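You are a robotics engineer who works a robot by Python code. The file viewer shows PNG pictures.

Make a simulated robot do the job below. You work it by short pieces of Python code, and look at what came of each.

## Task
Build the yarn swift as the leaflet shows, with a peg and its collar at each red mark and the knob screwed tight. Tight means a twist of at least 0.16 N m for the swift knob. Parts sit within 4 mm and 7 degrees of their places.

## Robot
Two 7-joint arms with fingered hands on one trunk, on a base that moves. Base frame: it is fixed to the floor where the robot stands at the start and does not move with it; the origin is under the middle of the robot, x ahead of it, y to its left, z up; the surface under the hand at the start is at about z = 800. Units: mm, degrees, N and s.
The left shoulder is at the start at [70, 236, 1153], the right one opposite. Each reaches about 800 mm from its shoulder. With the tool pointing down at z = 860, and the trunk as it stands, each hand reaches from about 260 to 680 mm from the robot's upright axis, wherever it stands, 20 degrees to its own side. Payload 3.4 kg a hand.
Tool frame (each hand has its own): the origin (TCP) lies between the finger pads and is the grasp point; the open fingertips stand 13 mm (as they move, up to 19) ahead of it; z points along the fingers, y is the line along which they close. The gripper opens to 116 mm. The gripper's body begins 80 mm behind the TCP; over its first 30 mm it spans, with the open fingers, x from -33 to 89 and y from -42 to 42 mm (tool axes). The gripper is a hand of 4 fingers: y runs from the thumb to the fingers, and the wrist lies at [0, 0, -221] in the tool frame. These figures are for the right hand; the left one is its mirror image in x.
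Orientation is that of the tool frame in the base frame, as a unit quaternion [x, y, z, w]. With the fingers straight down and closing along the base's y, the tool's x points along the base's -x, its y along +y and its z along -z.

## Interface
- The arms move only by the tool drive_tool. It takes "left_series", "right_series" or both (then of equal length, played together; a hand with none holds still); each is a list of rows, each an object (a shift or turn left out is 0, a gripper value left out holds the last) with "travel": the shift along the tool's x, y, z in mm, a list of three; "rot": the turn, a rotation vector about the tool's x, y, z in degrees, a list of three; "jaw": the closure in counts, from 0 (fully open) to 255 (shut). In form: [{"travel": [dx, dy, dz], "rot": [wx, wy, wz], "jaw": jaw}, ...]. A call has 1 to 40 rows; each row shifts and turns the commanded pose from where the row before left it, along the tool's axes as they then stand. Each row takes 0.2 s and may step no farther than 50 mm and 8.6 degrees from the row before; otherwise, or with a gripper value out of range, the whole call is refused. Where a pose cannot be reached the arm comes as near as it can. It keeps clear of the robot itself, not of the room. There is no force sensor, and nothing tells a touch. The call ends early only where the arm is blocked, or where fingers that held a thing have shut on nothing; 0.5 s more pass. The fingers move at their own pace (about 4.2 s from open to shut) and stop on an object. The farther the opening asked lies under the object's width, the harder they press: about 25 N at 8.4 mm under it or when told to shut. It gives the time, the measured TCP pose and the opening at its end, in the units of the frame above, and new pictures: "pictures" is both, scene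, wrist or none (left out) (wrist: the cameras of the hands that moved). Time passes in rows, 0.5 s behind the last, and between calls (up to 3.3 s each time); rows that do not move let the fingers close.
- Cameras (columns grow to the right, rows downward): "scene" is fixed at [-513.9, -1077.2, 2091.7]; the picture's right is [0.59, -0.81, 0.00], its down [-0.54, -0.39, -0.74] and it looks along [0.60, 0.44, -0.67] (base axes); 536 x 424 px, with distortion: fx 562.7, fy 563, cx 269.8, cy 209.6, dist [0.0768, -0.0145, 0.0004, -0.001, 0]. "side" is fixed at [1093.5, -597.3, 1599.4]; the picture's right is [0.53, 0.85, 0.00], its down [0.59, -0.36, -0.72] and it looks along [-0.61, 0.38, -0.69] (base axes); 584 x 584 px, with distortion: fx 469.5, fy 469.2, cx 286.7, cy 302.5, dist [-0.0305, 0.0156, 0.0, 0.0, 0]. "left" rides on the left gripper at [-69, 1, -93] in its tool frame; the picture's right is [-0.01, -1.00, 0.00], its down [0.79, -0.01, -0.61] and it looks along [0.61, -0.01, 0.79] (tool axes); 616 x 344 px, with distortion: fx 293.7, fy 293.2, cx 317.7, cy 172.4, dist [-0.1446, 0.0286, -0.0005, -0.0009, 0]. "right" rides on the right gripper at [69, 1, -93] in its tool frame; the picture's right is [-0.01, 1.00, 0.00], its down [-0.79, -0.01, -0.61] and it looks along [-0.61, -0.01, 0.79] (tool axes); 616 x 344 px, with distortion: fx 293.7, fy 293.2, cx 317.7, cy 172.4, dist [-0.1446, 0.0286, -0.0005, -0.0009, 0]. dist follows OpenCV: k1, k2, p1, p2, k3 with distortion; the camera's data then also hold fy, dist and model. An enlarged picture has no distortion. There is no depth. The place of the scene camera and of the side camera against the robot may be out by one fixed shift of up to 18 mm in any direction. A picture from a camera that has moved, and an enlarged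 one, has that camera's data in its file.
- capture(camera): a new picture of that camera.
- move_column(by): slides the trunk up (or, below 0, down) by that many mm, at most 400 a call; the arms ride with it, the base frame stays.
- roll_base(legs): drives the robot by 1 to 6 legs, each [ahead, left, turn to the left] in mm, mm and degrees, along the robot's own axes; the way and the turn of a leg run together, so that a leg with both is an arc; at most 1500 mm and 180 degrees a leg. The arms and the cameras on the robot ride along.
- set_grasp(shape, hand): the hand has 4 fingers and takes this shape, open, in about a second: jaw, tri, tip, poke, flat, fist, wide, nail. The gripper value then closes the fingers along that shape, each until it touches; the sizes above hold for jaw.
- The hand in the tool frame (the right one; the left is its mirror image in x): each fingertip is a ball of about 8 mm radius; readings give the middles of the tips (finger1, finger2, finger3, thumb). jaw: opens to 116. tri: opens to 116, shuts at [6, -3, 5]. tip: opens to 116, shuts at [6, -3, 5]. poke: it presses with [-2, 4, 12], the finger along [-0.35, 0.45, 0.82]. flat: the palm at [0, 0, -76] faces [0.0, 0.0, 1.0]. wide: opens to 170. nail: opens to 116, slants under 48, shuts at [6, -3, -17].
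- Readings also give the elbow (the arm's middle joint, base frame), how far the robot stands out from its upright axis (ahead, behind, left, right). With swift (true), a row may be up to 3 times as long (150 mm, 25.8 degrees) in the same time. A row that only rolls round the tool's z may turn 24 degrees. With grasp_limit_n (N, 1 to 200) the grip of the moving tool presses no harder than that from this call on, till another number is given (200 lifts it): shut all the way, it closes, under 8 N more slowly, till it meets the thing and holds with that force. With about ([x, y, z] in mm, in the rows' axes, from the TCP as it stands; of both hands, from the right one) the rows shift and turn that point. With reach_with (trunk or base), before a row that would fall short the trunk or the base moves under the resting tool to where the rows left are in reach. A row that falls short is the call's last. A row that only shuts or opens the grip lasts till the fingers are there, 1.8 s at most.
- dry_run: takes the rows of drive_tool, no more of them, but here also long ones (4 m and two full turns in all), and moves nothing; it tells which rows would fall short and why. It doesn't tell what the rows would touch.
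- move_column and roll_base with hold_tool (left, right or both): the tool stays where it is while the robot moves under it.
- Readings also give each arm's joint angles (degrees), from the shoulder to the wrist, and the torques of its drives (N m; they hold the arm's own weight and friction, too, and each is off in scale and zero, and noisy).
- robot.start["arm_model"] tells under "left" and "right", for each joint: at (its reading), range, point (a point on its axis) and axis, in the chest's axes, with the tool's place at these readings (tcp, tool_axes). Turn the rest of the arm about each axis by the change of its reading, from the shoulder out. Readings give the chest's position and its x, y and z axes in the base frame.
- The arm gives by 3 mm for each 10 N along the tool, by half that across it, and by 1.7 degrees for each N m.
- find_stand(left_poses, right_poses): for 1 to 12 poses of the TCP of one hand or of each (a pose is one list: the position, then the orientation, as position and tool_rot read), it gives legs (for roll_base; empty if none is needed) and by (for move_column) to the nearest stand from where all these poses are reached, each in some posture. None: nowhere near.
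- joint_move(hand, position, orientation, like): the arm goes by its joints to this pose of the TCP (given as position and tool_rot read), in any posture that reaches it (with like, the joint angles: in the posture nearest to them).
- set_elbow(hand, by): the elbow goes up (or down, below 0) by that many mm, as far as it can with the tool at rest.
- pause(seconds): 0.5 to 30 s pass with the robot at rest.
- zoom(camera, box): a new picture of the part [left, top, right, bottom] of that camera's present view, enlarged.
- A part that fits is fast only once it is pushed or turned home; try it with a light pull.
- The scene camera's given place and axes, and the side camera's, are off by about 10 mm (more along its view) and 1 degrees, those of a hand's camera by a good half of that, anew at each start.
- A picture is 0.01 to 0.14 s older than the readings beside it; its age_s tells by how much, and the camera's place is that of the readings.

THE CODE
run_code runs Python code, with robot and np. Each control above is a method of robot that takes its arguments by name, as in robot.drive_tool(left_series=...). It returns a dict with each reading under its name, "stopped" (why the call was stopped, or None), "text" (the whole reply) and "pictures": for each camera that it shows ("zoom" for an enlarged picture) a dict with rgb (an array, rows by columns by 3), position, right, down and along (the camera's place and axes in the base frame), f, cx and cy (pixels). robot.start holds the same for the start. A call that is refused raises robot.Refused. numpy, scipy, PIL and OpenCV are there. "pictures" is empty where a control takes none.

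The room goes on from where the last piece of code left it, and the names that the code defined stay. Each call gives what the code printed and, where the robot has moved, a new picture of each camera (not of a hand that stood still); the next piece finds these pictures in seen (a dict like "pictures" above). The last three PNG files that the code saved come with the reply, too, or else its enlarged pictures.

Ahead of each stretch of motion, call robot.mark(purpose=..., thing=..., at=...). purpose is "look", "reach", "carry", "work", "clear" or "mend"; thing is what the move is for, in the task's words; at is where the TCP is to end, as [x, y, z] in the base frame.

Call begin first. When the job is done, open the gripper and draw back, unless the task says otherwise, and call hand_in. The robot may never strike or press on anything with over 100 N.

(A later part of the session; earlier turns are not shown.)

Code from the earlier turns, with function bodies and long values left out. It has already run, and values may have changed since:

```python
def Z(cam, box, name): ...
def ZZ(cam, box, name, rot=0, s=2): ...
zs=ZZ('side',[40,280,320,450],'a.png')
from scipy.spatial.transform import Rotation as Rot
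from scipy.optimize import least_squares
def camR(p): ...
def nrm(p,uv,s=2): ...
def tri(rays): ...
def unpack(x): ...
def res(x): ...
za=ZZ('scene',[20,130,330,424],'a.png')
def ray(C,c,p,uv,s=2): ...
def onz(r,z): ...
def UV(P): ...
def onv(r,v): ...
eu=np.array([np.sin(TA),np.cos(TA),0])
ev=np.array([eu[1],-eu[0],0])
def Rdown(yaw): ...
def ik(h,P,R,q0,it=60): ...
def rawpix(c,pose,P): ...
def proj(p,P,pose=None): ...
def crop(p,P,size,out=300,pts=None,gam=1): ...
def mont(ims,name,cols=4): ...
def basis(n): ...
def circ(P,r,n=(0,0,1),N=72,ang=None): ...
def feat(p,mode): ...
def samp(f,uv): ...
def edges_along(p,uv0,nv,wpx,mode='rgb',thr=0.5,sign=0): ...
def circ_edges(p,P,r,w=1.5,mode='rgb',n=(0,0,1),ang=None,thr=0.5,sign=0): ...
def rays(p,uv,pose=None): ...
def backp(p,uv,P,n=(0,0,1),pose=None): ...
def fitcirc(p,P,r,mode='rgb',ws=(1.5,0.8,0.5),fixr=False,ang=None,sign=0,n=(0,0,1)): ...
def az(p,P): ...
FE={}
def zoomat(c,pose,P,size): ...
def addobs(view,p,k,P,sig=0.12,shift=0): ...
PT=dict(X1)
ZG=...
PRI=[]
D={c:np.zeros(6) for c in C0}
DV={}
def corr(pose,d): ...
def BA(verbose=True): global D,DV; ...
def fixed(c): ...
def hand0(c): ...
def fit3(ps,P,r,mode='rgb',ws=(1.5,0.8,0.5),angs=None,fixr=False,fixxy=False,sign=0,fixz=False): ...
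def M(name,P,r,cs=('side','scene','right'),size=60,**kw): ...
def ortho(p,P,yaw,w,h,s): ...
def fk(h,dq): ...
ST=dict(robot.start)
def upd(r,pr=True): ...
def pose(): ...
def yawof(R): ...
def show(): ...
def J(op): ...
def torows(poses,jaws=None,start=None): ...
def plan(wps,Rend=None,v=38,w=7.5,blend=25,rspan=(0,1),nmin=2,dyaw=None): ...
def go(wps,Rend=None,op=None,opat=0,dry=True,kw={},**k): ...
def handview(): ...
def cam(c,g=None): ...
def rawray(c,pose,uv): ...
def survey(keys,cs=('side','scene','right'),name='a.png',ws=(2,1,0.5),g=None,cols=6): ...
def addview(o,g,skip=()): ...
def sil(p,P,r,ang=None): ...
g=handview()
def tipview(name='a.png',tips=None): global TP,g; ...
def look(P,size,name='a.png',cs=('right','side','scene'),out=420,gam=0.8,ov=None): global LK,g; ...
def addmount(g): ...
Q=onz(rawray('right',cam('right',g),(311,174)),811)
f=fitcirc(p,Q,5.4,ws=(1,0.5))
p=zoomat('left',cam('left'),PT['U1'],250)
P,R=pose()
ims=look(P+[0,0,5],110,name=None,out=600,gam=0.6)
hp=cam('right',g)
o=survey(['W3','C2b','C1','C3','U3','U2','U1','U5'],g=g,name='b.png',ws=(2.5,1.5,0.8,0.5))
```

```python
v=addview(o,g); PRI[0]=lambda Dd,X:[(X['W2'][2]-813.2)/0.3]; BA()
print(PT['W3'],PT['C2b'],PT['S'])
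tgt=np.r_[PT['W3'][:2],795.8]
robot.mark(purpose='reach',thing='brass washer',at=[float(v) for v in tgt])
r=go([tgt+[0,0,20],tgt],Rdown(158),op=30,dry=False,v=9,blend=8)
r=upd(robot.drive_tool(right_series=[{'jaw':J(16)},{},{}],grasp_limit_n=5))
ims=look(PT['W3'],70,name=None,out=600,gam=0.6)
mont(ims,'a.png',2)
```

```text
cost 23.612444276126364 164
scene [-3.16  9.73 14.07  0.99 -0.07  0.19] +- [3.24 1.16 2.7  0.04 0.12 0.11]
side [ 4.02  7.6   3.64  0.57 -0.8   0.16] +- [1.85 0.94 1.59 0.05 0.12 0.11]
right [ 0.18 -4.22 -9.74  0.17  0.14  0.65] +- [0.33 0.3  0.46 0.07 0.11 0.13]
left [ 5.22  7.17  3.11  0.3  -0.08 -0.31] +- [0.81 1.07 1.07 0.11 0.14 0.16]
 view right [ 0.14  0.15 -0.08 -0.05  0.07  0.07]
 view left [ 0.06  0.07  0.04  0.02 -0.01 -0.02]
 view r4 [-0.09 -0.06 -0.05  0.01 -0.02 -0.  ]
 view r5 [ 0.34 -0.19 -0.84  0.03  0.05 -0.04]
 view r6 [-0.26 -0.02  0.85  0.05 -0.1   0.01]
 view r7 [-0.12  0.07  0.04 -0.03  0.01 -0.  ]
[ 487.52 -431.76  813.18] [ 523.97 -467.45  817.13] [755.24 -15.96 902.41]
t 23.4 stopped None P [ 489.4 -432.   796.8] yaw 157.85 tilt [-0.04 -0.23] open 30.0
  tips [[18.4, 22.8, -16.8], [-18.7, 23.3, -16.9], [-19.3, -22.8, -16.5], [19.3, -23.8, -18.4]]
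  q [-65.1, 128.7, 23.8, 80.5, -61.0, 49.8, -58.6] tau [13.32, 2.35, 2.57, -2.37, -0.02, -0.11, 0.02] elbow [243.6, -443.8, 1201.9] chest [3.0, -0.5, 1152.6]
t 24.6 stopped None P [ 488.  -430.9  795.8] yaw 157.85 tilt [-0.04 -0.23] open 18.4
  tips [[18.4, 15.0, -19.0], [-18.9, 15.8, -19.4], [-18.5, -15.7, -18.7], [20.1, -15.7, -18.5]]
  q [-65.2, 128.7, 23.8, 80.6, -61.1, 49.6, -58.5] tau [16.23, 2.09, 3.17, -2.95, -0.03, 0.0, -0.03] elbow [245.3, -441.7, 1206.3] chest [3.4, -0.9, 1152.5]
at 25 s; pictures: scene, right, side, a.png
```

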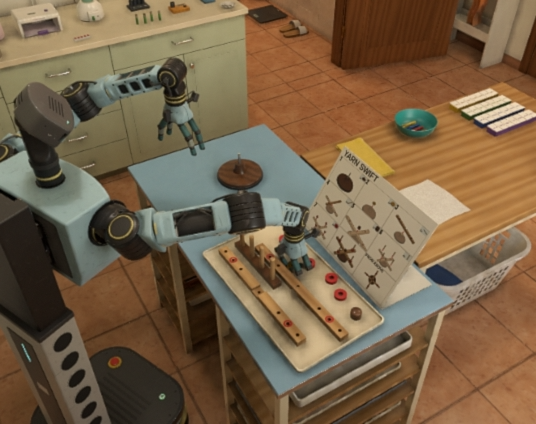

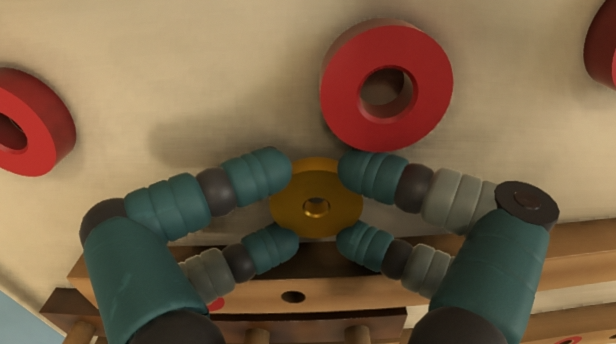

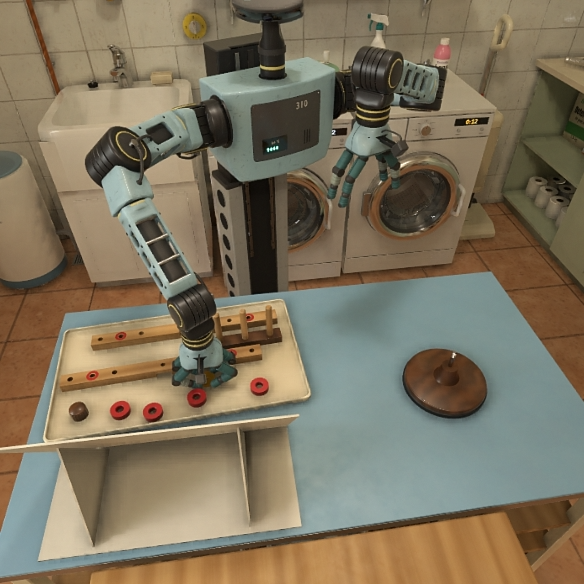

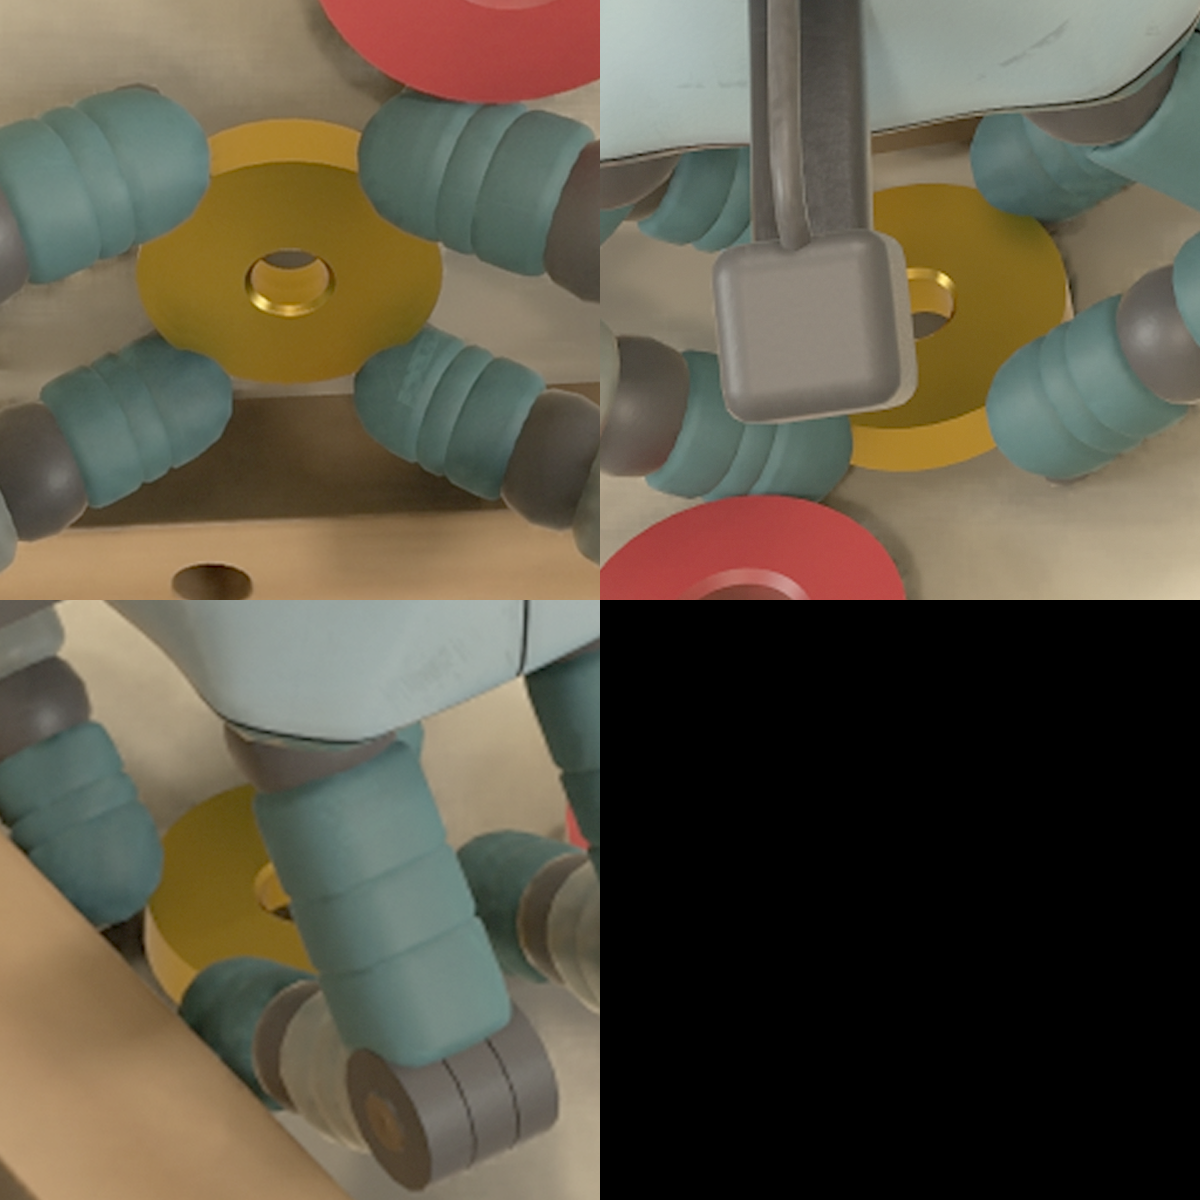

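```python
def fitfree(ps,P,r,n=(0,0,1),mode='rgb',ws=(1.5,0.8,0.5,0.3),angs=None,sign=0,tilt=True):
    P=np.array(P,float);n=np.array(n,float)
    for w in ws:
        es=[circ_edges(p,P,r,w,mode,n=n,ang=None if angs is None else az(p,P)+np.array(angs),sign=sign) for p in ps]
        def rs(x):
            nn=np.r_[x[3:5],1];nn/=np.linalg.norm(nn)
            return np.concatenate([np.linalg.norm(backp(p,e,x[:3],nn)-x[:3],axis=1)-r for p,e in zip(ps,es) if len(e)]+[(x[:3]-P)*0.01,x[3:5]*(0.5 if tilt else 1e3)])
        s=least_squares(rs,np.r_[P,n[:2]/n[2]],loss='cauchy',f_scale=max(0.08,w/6),x_scale=[1,1,1,.02,.02]);P=s.x[:3];n=np.r_[s.x[3:5],1];n/=np.linalg.norm(n)
    return dict(P=P,n=n,r=r,es=es,k=int((np.abs(s.fun[:-5])<0.2).sum()),N=len(s.fun)-5)
def held(Pt,r,size=60,name='a.png',cs=('right','side','scene'),**k):
    P,R=pose();Q=P+R@np.array(Pt,float); look(Q,size,name=None,cs=cs)
    f=fitfree([LK['right']],Q,r,ws=(2.5,1.5,0.8,0.5),**k)
    f=fitfree([LK[c] for c in cs],f['P'],r,f['n'],ws=(1.2,0.8,0.5),**k)
    print('held',f['P'],'tilt',np.degrees(f['n'][:2]),'in tool',R.T@(f['P']-P),f['k'],f['N'])
    mont([crop(LK[c],f['P'],size,420,[(proj(LK[c],circ(f['P'],r,f['n'])),(0,255,0))],gam=0.7) for c in cs],name,3); return f
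f=held([0,0,-19],17.9,name='b.png')
robot.mark(purpose='carry',thing='brass washer',at=[755,-16,850])
r=upd(robot.drive_tool(right_series=[{'travel':[0,0,-d]} for d in (4,8,8)]))
f=held([0,0,-19],17.9)
```

```text
held [ 488.31 -430.1   812.88] tilt [2.4  9.04] in tool [  0.    -0.79 -17.08] 59 98
t 25.7 stopped None P [ 489.6 -431.5  815.5] yaw 157.85 tilt [ 0.09 -0.13] open 16.6
  tips [[19.0, 16.5, -17.5], [-18.9, 16.5, -18.0], [-18.9, -15.7, -19.0], [19.2, -15.9, -18.5]]
  q [-61.1, 127.8, 22.8, 82.4, -61.6, 51.8, -58.1] tau [15.83, 2.32, 3.29, -2.93, 0.01, 0.09, -0.05] elbow [236.0, -444.1, 1214.7] chest [3.4, -0.8, 1152.6]
held [ 487.65 -430.57  834.33] tilt [0.62 1.16] in tool [ -2.11  -0.1  -18.84] 46 83
at 26 s; pictures: scene, right, side, b.png, a.png
```

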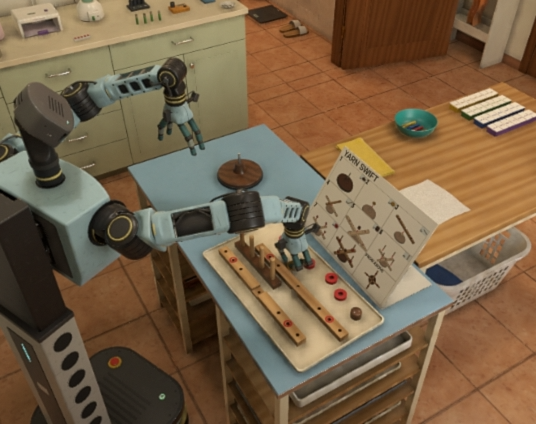

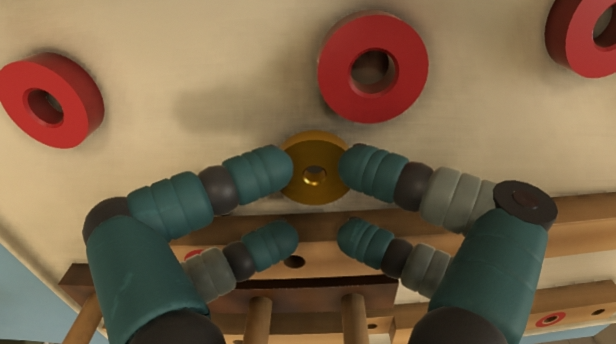

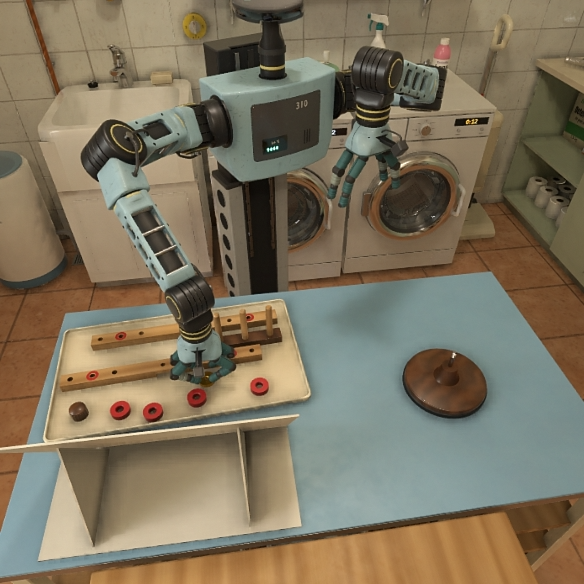

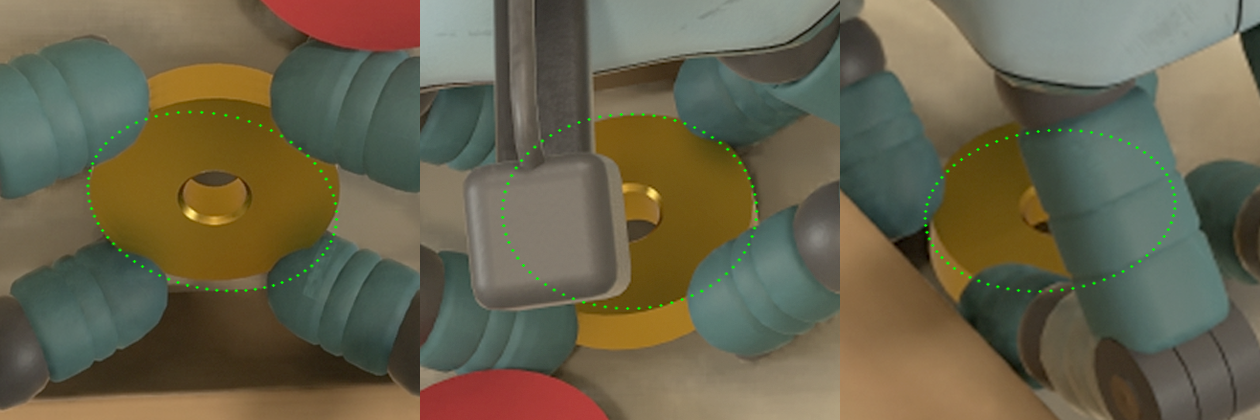

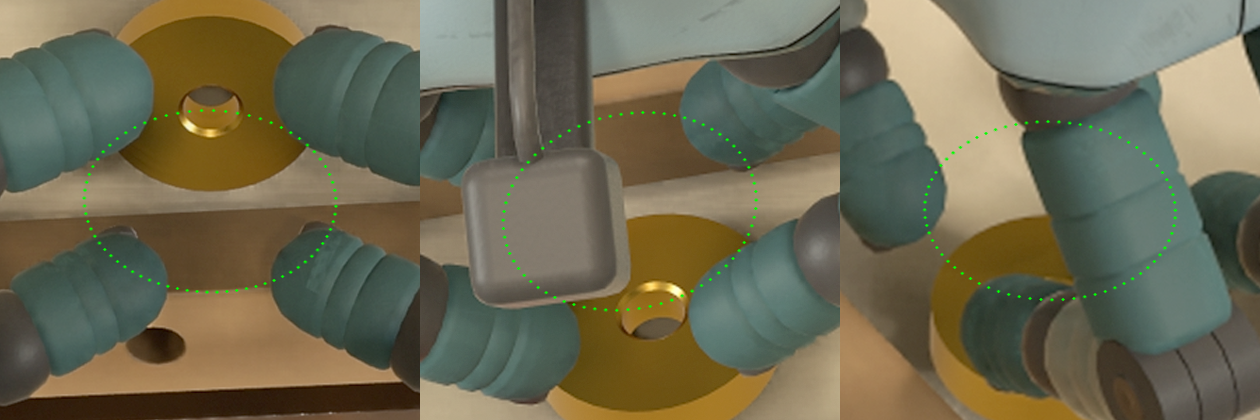

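```python
hp=cam('right',g);Q=onz(rawray('right',hp,(314,176)),813.2)
ps=[zoomat(c,cam(c,g),Q,30) for c in ('right','side')]
for p in ps: f=fitcirc(p,Q,5.4,ws=(1,0.5)); print(f['P'],f['r'],f['n'])
tgt=np.r_[f['P'][:2],793.6]
robot.mark(purpose='mend',thing='brass washer',at=[float(v) for v in tgt])
r=go([tgt],Rdown(158),op=29,dry=False,v=6)
r=upd(robot.drive_tool(right_series=[{'jaw':255},{},{}],grasp_limit_n=5))
ims=look(PT['W3'],70,name=None,out=600,gam=0.6)
mont(ims,'a.png',2)
```

```text
[ 488.83 -431.28  813.2 ] 5.259185809242009 56
[ 489.37 -430.79  813.2 ] 5.249717963323424 52
t 27.6 stopped None P [ 489.2 -431.4  795.8] yaw 158.21 tilt [ 0. -0.] open 29.8
  tips [[19.1, 23.3, -17.8], [-18.8, 22.3, -17.8], [-19.0, -22.7, -17.5], [18.1, -22.7, -18.0]]
  q [-64.3, 130.4, 21.1, 80.4, -57.9, 48.2, -60.4] tau [13.09, 2.31, 1.85, -2.7, -0.11, 0.0, -0.09] elbow [249.8, -437.8, 1206.8] chest [3.4, -0.6, 1153.1]
t 29.1 stopped None P [ 489.  -430.5  796. ] yaw 158.21 tilt [ 0. -0.] open 15.2
  tips [[19.0, 15.4, -17.9], [-18.5, 14.0, -17.4], [-19.1, -13.7, -18.1], [18.9, -15.0, -18.8]]
  q [-64.3, 130.4, 21.0, 80.3, -57.9, 48.2, -60.4] tau [14.36, 1.88, 2.26, -2.29, 0.0, 0.07, 0.03] elbow [250.9, -436.5, 1207.7] chest [3.8, -1.0, 1153.0]
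at 29 s; pictures: scene, right, side, a.png
```

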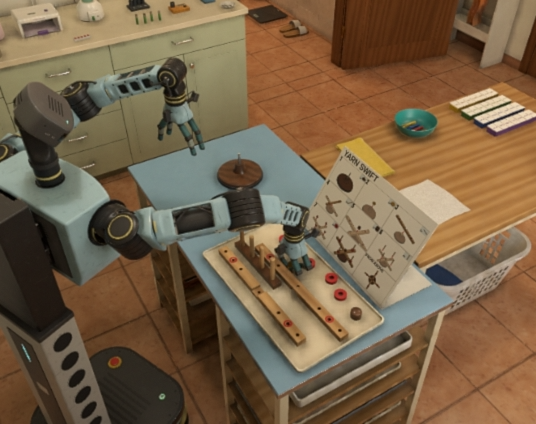

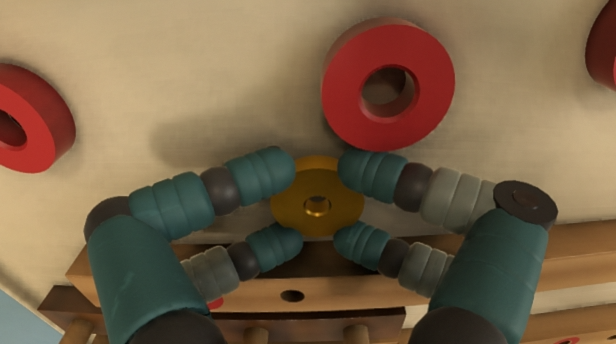

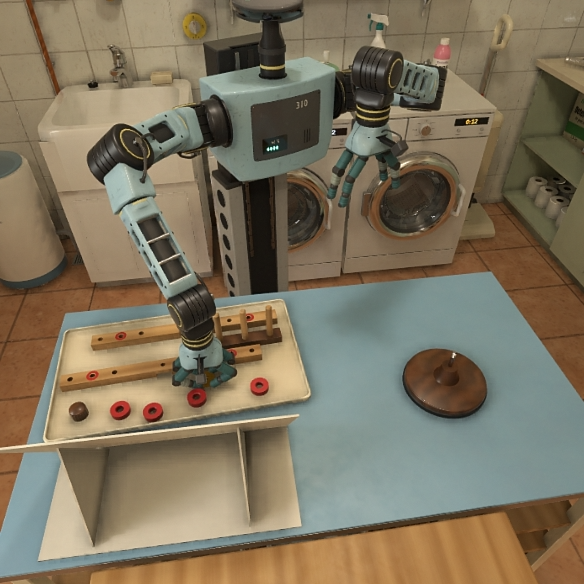

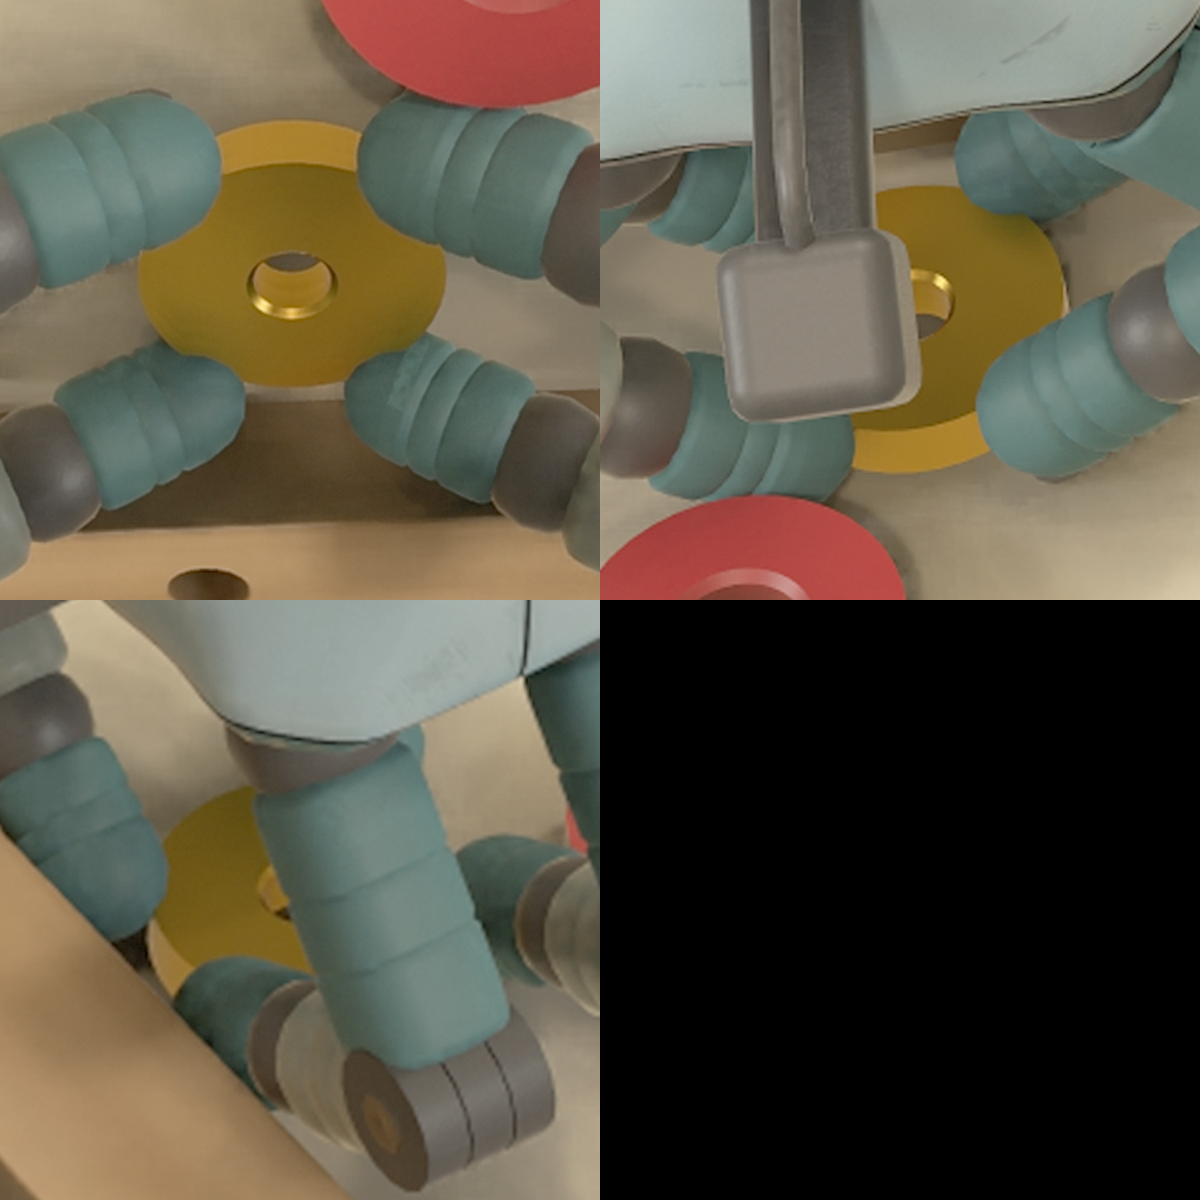

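```python
robot.mark(purpose='carry',thing='brass washer',at=[755,-16,850])
r=upd(robot.drive_tool(right_series=[{'travel':[0,0,-d]} for d in (0,2,5,7)]))
P,R=pose()
ims=look(P+[0,0,17],70,name='a.png',out=420,gam=0.6)
```

```text
t 30.5 stopped None P [ 488.2 -430.1  808.2] yaw 158.21 tilt [-0.13 -0.09] open 15.0
  tips [[19.0, 15.4, -17.9], [-18.5, 14.0, -17.4], [-19.1, -13.7, -18.1], [18.9, -15.0, -18.8]]
  q [-61.6, 129.9, 20.2, 81.8, -58.3, 49.6, -59.9] tau [16.61, 2.84, 3.05, -3.59, 0.02, 0.11, -0.1] elbow [241.5, -439.9, 1221.4] chest [2.8, -2.2, 1154.1]
at 31 s; pictures: scene, right, side, a.png
```

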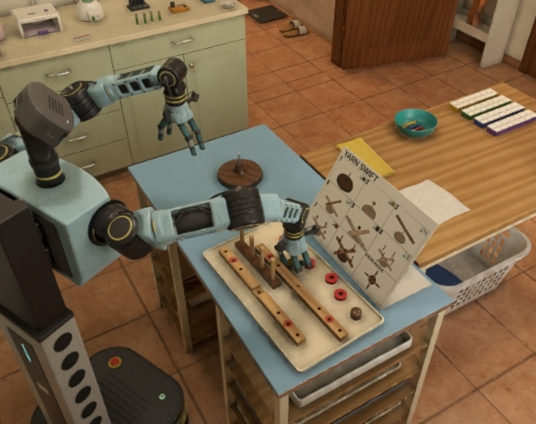

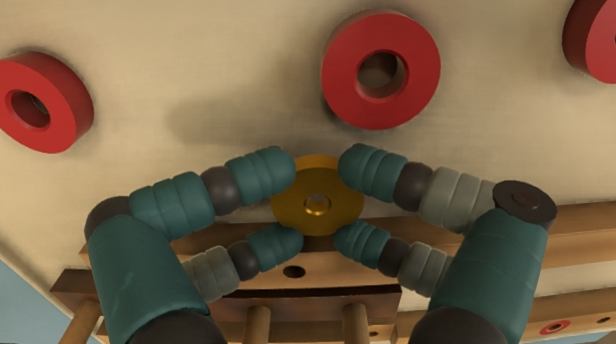

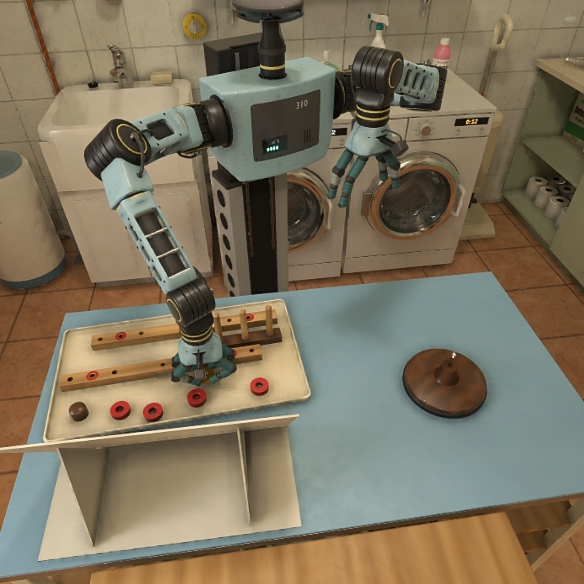

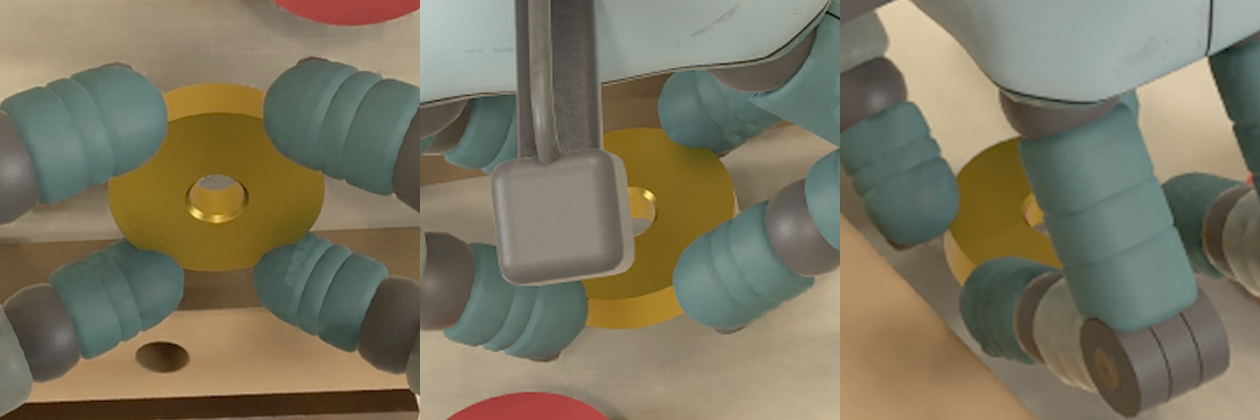

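```python
import time
def toRobot(P,stand):
    x,y,h,zc=stand; c,s=np.cos(np.radians(h)),np.sin(np.radians(h)); d=np.array(P)-[x+3*c,y+3*s,zc]
    return np.array([c*d[0]+s*d[1]-3,-s*d[0]+c*d[1],d[2]])
SH=np.array([67.3,-234.1,0.6])
_j4=np.arange(2,145,1.); _w=np.array([fk('right',[0,0,0,a,0,0,0])[2][5]-SH for a in _j4]); _d=np.linalg.norm(_w,axis=1); print(_d.max(),_j4[_d.argmax()],_d[-1])
def RY(a): return Rot.from_euler('y',a,degrees=True).as_matrix()
def sols(Pr):
    W=Pr+[0,0,221.4]-SH;d=np.linalg.norm(W);i0=_d.argmax()
    if d>_d.max() or d<_d[-1]: return d,None
    j4=np.interp(-d,-_d[i0:],_j4[i0:]);w0=np.array([np.interp(j4,_j4,_w[:,k]) for k in range(3)])
    R0=Rot.align_vectors([W],[w0])[0]
    Rs=Rot.from_rotvec(np.outer(np.radians(np.arange(0,360,4)),W/d))*R0
    e=Rs.as_euler('YXZ',degrees=True); qa=np.c_[-e[:,0],-e[:,1],-e[:,2]]
    qb=np.c_[qa[:,0]+180,180-qa[:,1],qa[:,2]+180]; q=(np.vstack([qa,qb])+180)%360-180
    F=fk('right',[0,0,0,j4,0,0,0]); fa=Rs.apply(F[3][4]); j6=np.degrees(np.arccos(-fa[:,2])); el=Rs.apply(F[2][3]-SH)
    return d,np.c_[q,np.full(len(q),j4),np.r_[j6,j6],np.r_[el[:,2],el[:,2]]]
d,s_=sols(toRobot(pose()[0],(0,0,0,1153))); print(s_[np.abs(s_[:,:3]-ST['right_joint angles'][:3]).sum(1).argmin()])
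def margin(P,stand):
    d,s=sols(toRobot(P,stand))
    if s is None: return d,-99,-99
    m=np.min([s[:,0]+66,170-s[:,0],s[:,1]+23,147-s[:,1],147-np.abs(s[:,2]),115-s[:,4],(s[:,5]+stand[3]-1000)/4],0)
    fl=s[:,1]>90
    return d,(m[fl].max() if fl.any() else -99),(m[~fl].max() if (~fl).any() else -99)
def mkstand(us,vs,th,zc):
    t=np.radians(th);u=us-(70*np.sin(t)-234*np.cos(t));v=vs-(70*np.cos(t)+234*np.sin(t));c=u*eu+v*ev
    return (c[0],c[1],th-24,zc),(u,v)
S=PT['S']
def at(P,z): return np.r_[P[:2],z]
def dirv(a): return np.array([np.cos(np.radians(a)),np.sin(np.radians(a)),0])
T={'S':at(S,850),'Shi':at(S,940),'LC':at(PT['LC'],822),'LChi':at(PT['LC'],935),'UC':at(PT['UC'],822),'K':at(PT['K'],823),'C4':at(PT['C4'],819),'C1':at(PT['C1'],819),'P1':at(PT['P1'],900),'P1hi':at(PT['P1'],940),'P4':at(PT['P4'],900)}
for a in (55,-35,145,235):
    T['H%d'%a]=at(S+145*dirv(a),900);T['H%dhi'%a]=at(S+145*dirv(a),995)
for args in [(-45,320,60,1153),(-45,320,72,1153),(-30,335,75,1100),(-10,345,80,1100),(90,325,75,1100),(90,325,60,1153)]:
    st,uv=mkstand(*args); print(args,np.round(st),np.round(uv)); print('  ',' '.join('%s:%d/%d/%d'%((k,)+margin(P,st)) for k,P in T.items()))
```

```text
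579.8596384334761 11.0 234.5835162599806
[-61.94 129.28  20.43  81.37  49.6   61.16]
(-45, 320, 60, 1153) [  80.  -23.   36. 1153.] [11. 82.]
   S:509/2/35 Shi:502/9/31 LC:274/15/47 LChi:251/0/47 UC:373/18/47 K:545/34/38 C4:493/34/47 C1:357/23/32 P1:205/-99/-99 P1hi:202/-99/-99 P4:278/-4/51 H55:624/-99/-99 H55hi:627/-99/-99 H-35:602/-99/-99 H-35hi:604/-99/-99 H145:431/7/35 H145hi:435/12/29 H235:398/41/28 H235hi:401/34/17
(-45, 320, 72, 1153) [  53.  -67.   48. 1153.] [-39.  76.]
   S:509/8/36 Shi:502/18/29 LC:275/23/49 LChi:252/8/44 UC:373/26/49 K:546/34/18 C4:494/33/42 C1:358/16/35 P1:205/-99/-99 P1hi:203/-99/-99 P4:279/5/49 H55:625/-99/-99 H55hi:627/-99/-99 H-35:602/-99/-99 H-35hi:605/-99/-99 H145:431/15/33 H145hi:435/21/26 H235:398/41/22 H235hi:402/33/22
(-30, 335, 75, 1100) [  68.  -71.   51. 1100.] [-37.  91.]
   S:482/23/28 Shi:485/29/22 LC:261/21/44 LChi:261/11/40 UC:361/25/42 K:539/24/12 C4:484/28/32 C1:332/2/44 P1:190/-99/-99 P1hi:199/-99/-99 P4:277/7/44 H55:603/-99/-99 H55hi:614/-99/-99 H-35:581/-99/-99 H-35hi:592/-99/-99 H145:410/25/28 H145hi:426/26/20 H235:377/34/23 H235hi:394/26/19
(-10, 345, 80, 1100) [  78.  -77.   56. 1100.] [-38. 102.]
   S:462/38/25 Shi:465/33/24 LC:273/27/38 LChi:273/14/36 UC:369/27/36 K:549/25/10 C4:491/6/24 C1:327/2/48 P1:185/-99/-99 P1hi:193/-99/-99 P4:284/15/41 H55:582/-99/-99 H55hi:593/-99/-99 H-35:563/13/33 H-35hi:574/16/23 H145:388/35/26 H145hi:404/28/15 H235:359/29/27 H235hi:377/23/20
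(90, 325, 75, 1100) [ 108.   43.   51. 1100.] [83. 81.]
   S:421/39/26 Shi:425/33/26 LC:369/21/29 LChi:369/12/26 UC:460/20/27 K:642/-99/-99 C4:580/-99/-99 C1:382/14/45 P1:246/-2/46 P1hi:252/-4/44 P4:375/19/35 H55:525/17/29 H55hi:537/20/29 H-35:541/36/37 H-35hi:553/27/31 H145:322/36/15 H145hi:342/29/7 H235:348/18/30 H235hi:366/16/23
(90, 325, 60, 1153) [ 139.   98.   36. 1153.] [146.  87.]
   S:428/27/35 Shi:420/38/24 LC:381/32/45 LChi:364/23/40 UC:469/34/44 K:648/-99/-99 C4:587/-99/-99 C1:393/17/40 P1:246/-10/44 P1hi:244/-15/40 P4:375/21/46 H55:525/3/34 H55hi:528/9/26 H-35:541/10/36 H-35hi:543/21/32 H145:323/33/30 H145hi:327/33/21 H235:348/33/24 H235hi:352/27/21
at 31 s; pictures: none, as the robot has not moved
```

```python
CF={c:fixed(c) for c in ('side','scene')}
Lt=tri([ray(CF,'side',zs,(1080,790)),ray(CF,'scene',za,(1003,48))]); print('leaflet top-left',Lt,UV(Lt))
stA,uv=mkstand(-25,333,72,1153); print(stA,uv); print('  ',' '.join('%s:%d/%d/%d'%((k,)+margin(P,stA)) for k,P in T.items()))
def leg_to(st):
    x,y,h=ST['robot x, y, heading']; ph=np.radians(st[2]-h); a=np.radians(h)+ph/2
    d=np.array([st[0]-x,st[1]-y]); k=np.sinc(ph/2/np.pi)
    return [float((np.cos(a)*d[0]+np.sin(a)*d[1])/k),float((-np.sin(a)*d[0]+np.cos(a)*d[1])/k),float(st[2]-h)]
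print(leg_to(stA))
if UV(Lt)[1]>840:
    P,R=pose(); robot.mark(purpose='carry',thing='brass washer',at=[755,-16,850])
    r=go([at(P,915)],dry=False,v=24)
    r=upd(robot.roll_base(legs=[leg_to(stA)])); print(ST['robot x, y, heading'])
```

```text
leaflet top-left [ 805.5  -406.76 1062.9 ] [ -43.96  901.3  1062.9 ]
(np.float64(73.30718971126078), np.float64(-53.72551448075126), 48, 1153) (np.float64(-19.26397945692304), np.float64(88.82158558068775))
   S:486/13/35 Shi:479/24/29 LC:282/26/49 LChi:260/14/43 UC:378/29/48 K:552/33/19 C4:498/31/40 C1:349/13/36 P1:194/-99/-99 P1hi:192/-99/-99 P4:283/10/49 H55:601/-99/-99 H55hi:603/-99/-99 H-35:581/-99/-99 H-35hi:583/-99/-99 H145:408/20/33 H145hi:411/25/26 H235:377/40/22 H235hi:381/31/21
[47.14446182437299, -82.47611643515975, 47.8]
t 32.4 stopped None P [ 489.3 -430.7  914.6] yaw 158.21 tilt [ 0. -0.] open 13.9
  tips [[20.3, 14.0, -17.7], [-18.9, 13.0, -18.4], [-19.1, -13.7, -18.1], [18.9, -13.2, -19.0]]
  q [-43.0, 127.6, 17.3, 86.9, -58.1, 62.9, -59.3] tau [15.33, 4.65, 3.79, -3.81, -0.01, 0.11, -0.07] elbow [208.4, -453.0, 1259.5] chest [2.6, -2.2, 1154.1]
t 35.1 stopped None P [721.8  17.  914.6] yaw -153.87 tilt [-0.09 -0.14] open 12.8
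  tips [[20.3, 14.0, -17.7], [-18.9, 13.0, -18.4], [-19.1, -13.7, -18.1], [19.3, -13.8, -18.6]]
  q [-42.9, 127.6, 17.3, 86.9, -58.2, 63.0, -59.3] tau [14.09, 4.6, 3.82, -3.55, 0.04, -0.01, -0.09] elbow [544.7, -200.3, 1260.3] chest [77.6, -55.0, 1152.5]
[77.6, -56.7, 47.8]
at 35 s; pictures: scene, right, left, side
```

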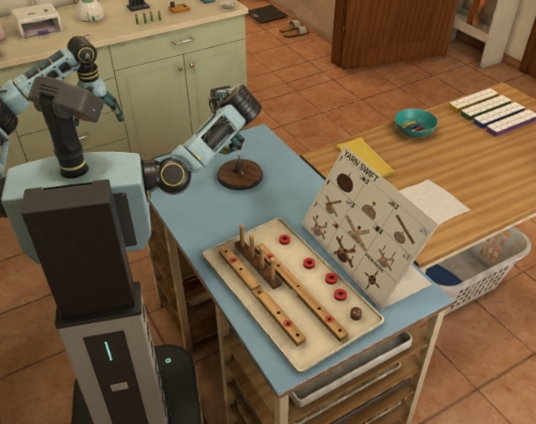

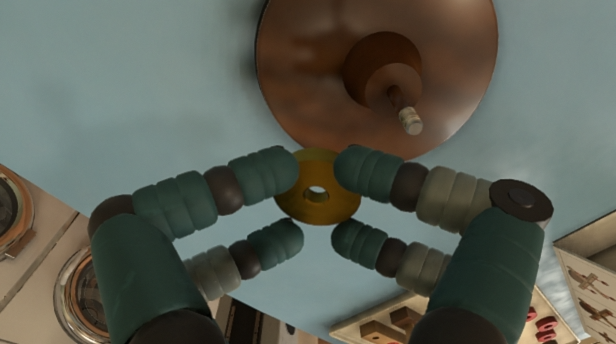

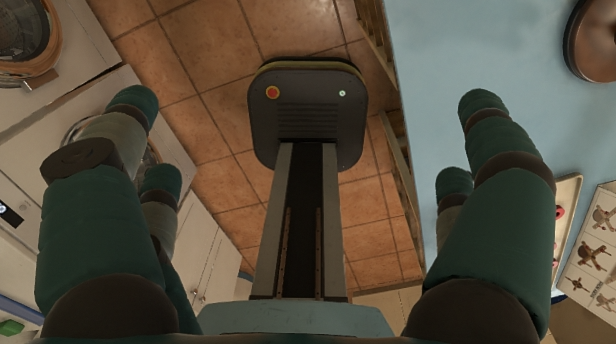

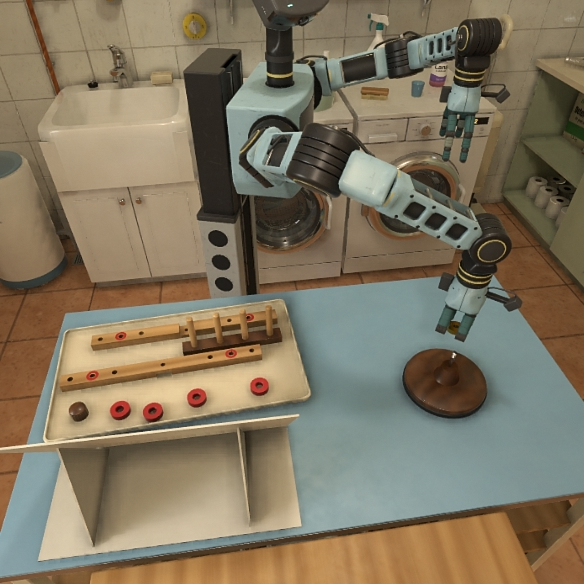

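```python
P,R=pose()
ims=look(P+[0,0,12],70,name=None,out=600,gam=0.55); addmount(g)
mont(ims,'a.png',2)
o=survey(['S'],g=g,name='b.png',ws=(2.5,1.5,0.8,0.5))
```

```text
side S [-0.    0.02  0.  ] r 2.97 n 72 
scene S [0.01 0.05 0.  ] r 2.94 n 64 
right S [1.36 1.22 0.  ] r 2.97 n 67
at 35 s; pictures: a.png, b.png
```

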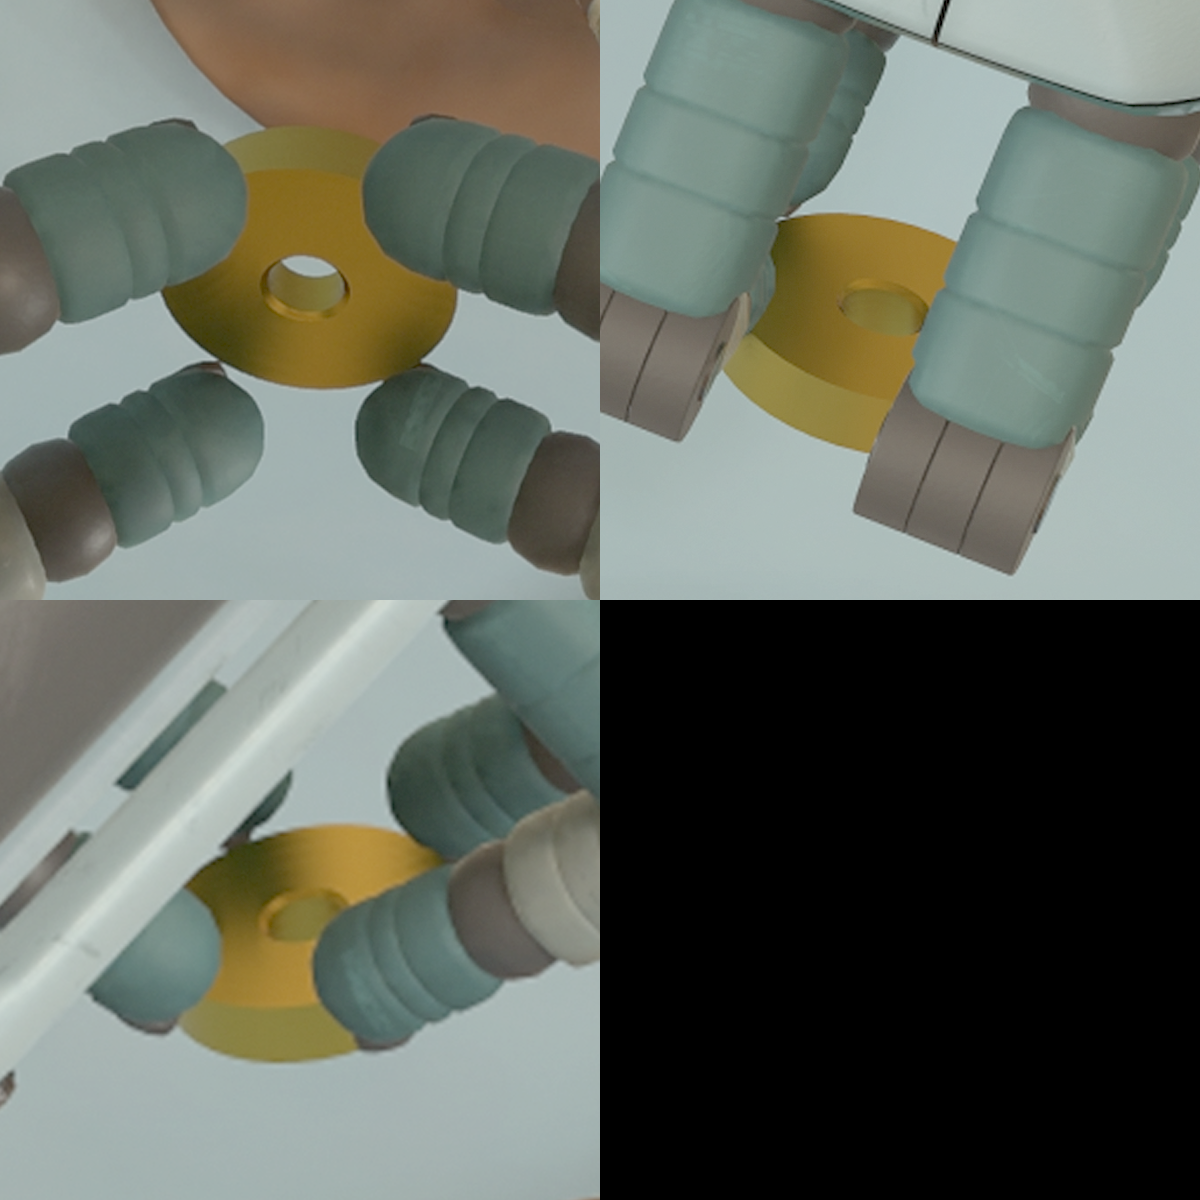

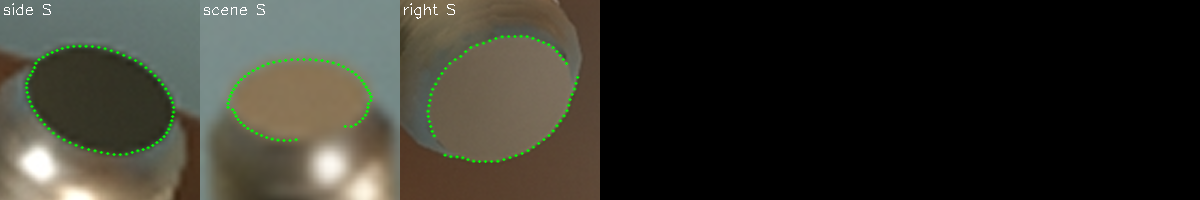

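```python
def uncrop(p,P,size,out,xy):
    uv=proj(p,P); d=(np.array(P)-p['pose'][0])@p['pose'][1][:,2]; s=out/(size*p['f']/d)
    return uv+(np.array(xy,float)-(out-1)/2)/s
Pc=P+[0,0,12]
uvs={'right':uncrop(LK['right'],Pc,70,600,(305,289)),'side':uncrop(LK['side'],Pc,70,600,(283,307)),'scene':uncrop(LK['scene'],Pc,70,600,(305,314))}
v=addview(o,g); BA(); print(PT['S'])
for c in ('side','scene'): LK[c]['pose']=fixed(c)
LK['right']['pose']=corr(g,D['right']+DV[v])
Q=tri([rays(LK[c],uvs[c]) for c in uvs]); print(Q,R.T@(Q-P), tri([rays(LK[c],uvs[c]) for c in ('side','scene')]))
def fitmulti(ps,P,n,circles,ws=(1.2,0.8,0.5,0.3),mode='rgb',tw=0.5):
    # circles: (offset along n, radius, angles relative to the camera azimuth or None)
    P=np.array(P,float);n=np.array(n,float)
    for w in ws:
        es=[(p,h,r,circ_edges(p,P+h*n,r,w,mode,n=n,ang=None if a is None else az(p,P)+np.array(a))) for p in ps for h,r,a in circles]
        def rs(x):
            nn=np.r_[x[3:5],1];nn/=np.linalg.norm(nn)
            return np.concatenate([np.linalg.norm(backp(p,e,x[:3]+h*nn,nn)-x[:3]-h*nn,axis=1)-r for p,h,r,e in es if len(e)]+[(x[:3]-P)*0.01,x[3:5]*tw])
        s=least_squares(rs,np.r_[P,n[:2]/n[2]],loss='cauchy',f_scale=max(0.08,w/6),x_scale=[1,1,1,.02,.02]);P=s.x[:3];n=np.r_[s.x[3:5],1];n/=np.linalg.norm(n)
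    return dict(P=P,n=n,k=int((np.abs(s.fun[:-5])<0.2).sum()),N=len(s.fun)-5,circles=circles)
def drawfit(ps,f,size,name='a.png',out=420,gam=0.7,ctr=None,extra=[]):
    mont([crop(p,f['P'] if ctr is None else ctr,size,out,[(proj(p,circ(f['P']+h*f['n'],r,f['n'],N=48)),(0,255,0)) for h,r,a in f['circles']]+[(proj(p,e),(255,0,255)) for e in extra],gam=gam) for p in ps],name,len(ps))
WC=[(0,17.9,None),(0,5.33,None),(-8,17.9,np.arange(-60,61,4.))]
best=None
for t in (-0.1,0,0.1,0.2):
    n0=np.array([0,0,1.])+t*dirv(206)
    f=fitmulti(list(LK.values()),Q,n0,WC); print(f['P'],np.degrees(f['n'][:2]),f['k'],f['N'])
    if best is None or f['k']>best['k']: best=f
f=best; print(R.T@(f['P']-P)); drawfit(list(LK.values()),f,55)
f1=fitmulti([LK['right']],f['P'],f['n'],WC,ws=(0.5,0.3)); print(f1['P'],np.degrees(f1['n'][:2]))
f2=fitmulti([LK['side'],LK['scene']],f['P'],f['n'],WC,ws=(0.5,0.3)); print(f2['P'],np.degrees(f2['n'][:2]))
```

```text
cost 25.10429008439373 166
scene [-4.49  9.28 10.98  0.98 -0.02  0.23] +- [1.74 1.13 2.05 0.04 0.06 0.05]
side [ 3.69  7.53  1.64  0.57 -0.75  0.2 ] +- [0.99 0.89 1.17 0.05 0.06 0.04]
right [  0.29  -4.09 -10.1    0.16   0.1    0.71] +- [0.27 0.3  0.4  0.07 0.06 0.07]
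left [ 4.49  7.19  2.23  0.31 -0.11 -0.26] +- [0.66 0.72 0.83 0.11 0.11 0.11]
 view right [ 0.23  0.2  -0.46 -0.04  0.07  0.07]
 view left [ 0.05  0.07  0.03  0.02 -0.01 -0.02]
 view r4 [-0.09 -0.05  0.11 -0.   -0.02 -0.  ]
 view r5 [ 0.27 -0.3  -0.78  0.04  0.04 -0.04]
 view r6 [-0.33 -0.15  0.97  0.06 -0.11  0.01]
 view r7 [-0.19 -0.05  0.13 -0.01  0.   -0.01]
 view r8 [ 0.11  0.31  0.01 -0.04  0.01  0.02]
[756.25 -15.37 902.5 ]
[722.03  16.25 925.62] [ -0.15   0.8  -11.02] [721.98  16.21 925.69]
[721.98  16.34 925.55] [-5.23  5.7 ] 328 379
[721.98  16.34 925.55] [-5.23  5.7 ] 328 379
[721.98  16.34 925.55] [-5.23  5.7 ] 328 379
[721.98  16.34 925.55] [-5.23  5.7 ] 328 379
[ -0.16   0.68 -10.95]
[721.82  16.19 925.27] [-5.36  5.89]
[721.93  16.32 925.57] [-5.14  5.72]
at 35 s; pictures: a.png
```

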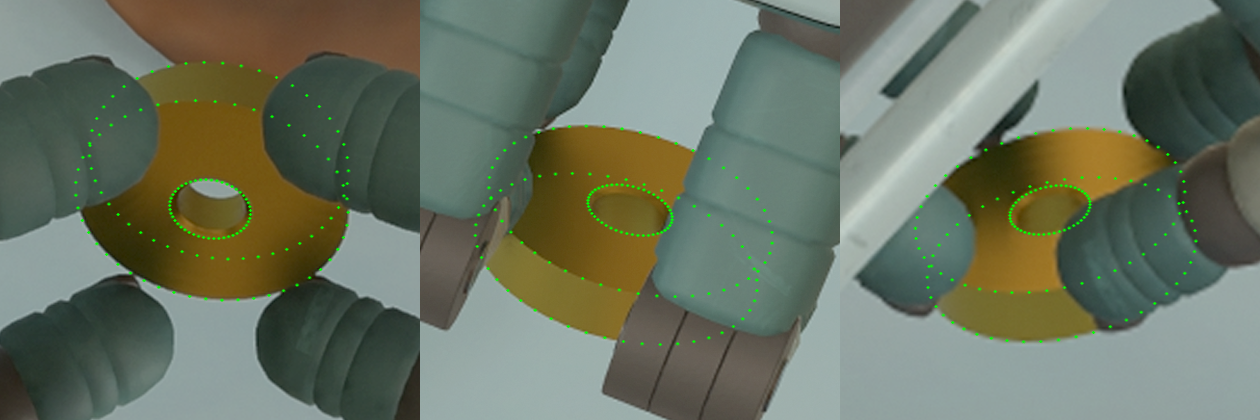

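```python
def level(n):
    ax=np.cross(n,[0,0,1.]);s=np.linalg.norm(ax); return Rot.from_rotvec(ax/max(s,1e-9)*np.arcsin(s)).as_matrix()
P,R=pose(); Wb=f['P']-8*f['n']; Lv=level(f['n']); S=PT['S']
off=Wb-P
poses=[]
rv=Rot.from_matrix(Lv).as_rotvec()
for s,z in zip([.06,.2,.4,.62,.81,.94,1,1,1,1,1],[0,-1,-3,-5.5,-8,-10,-11.5,-13,-15.5,-18.5,-22]):
    Rk=Rot.from_rotvec(rv*s).as_matrix(); W=np.r_[Wb[:2]+(S[:2]-Wb[:2])*s,Wb[2]+z]
    poses.append((W-Rk@off,Rk@R))
print(Wb,S,poses[-1][0])
robot.mark(purpose='carry',thing='brass washer',at=[756,-15,857])
r=upd(robot.drive_tool(right_series=torows(poses)))
ims=look(S,70,name=None,out=600,gam=0.55); addmount(g)
mont(ims,'a.png',2)
```

```text
[722.71  15.55 917.62] [756.25 -15.37 902.5 ] [755.08 -13.63 892.85]
t 37.7 stopped None P [755.6 -13.6 892.9] yaw -153.79 tilt [-5.28  5.58] open 12.8
  tips [[20.3, 14.0, -17.7], [-18.9, 13.0, -18.4], [-19.1, -13.7, -18.1], [19.3, -13.8, -18.6]]
  q [-50.5, 121.4, 21.0, 74.6, -51.2, 65.1, -74.9] tau [14.05, 4.83, 3.85, -3.26, 0.07, -0.09, -0.03] elbow [555.0, -219.1, 1226.1] chest [78.1, -54.9, 1152.5]
at 38 s; pictures: scene, right, side, a.png
```

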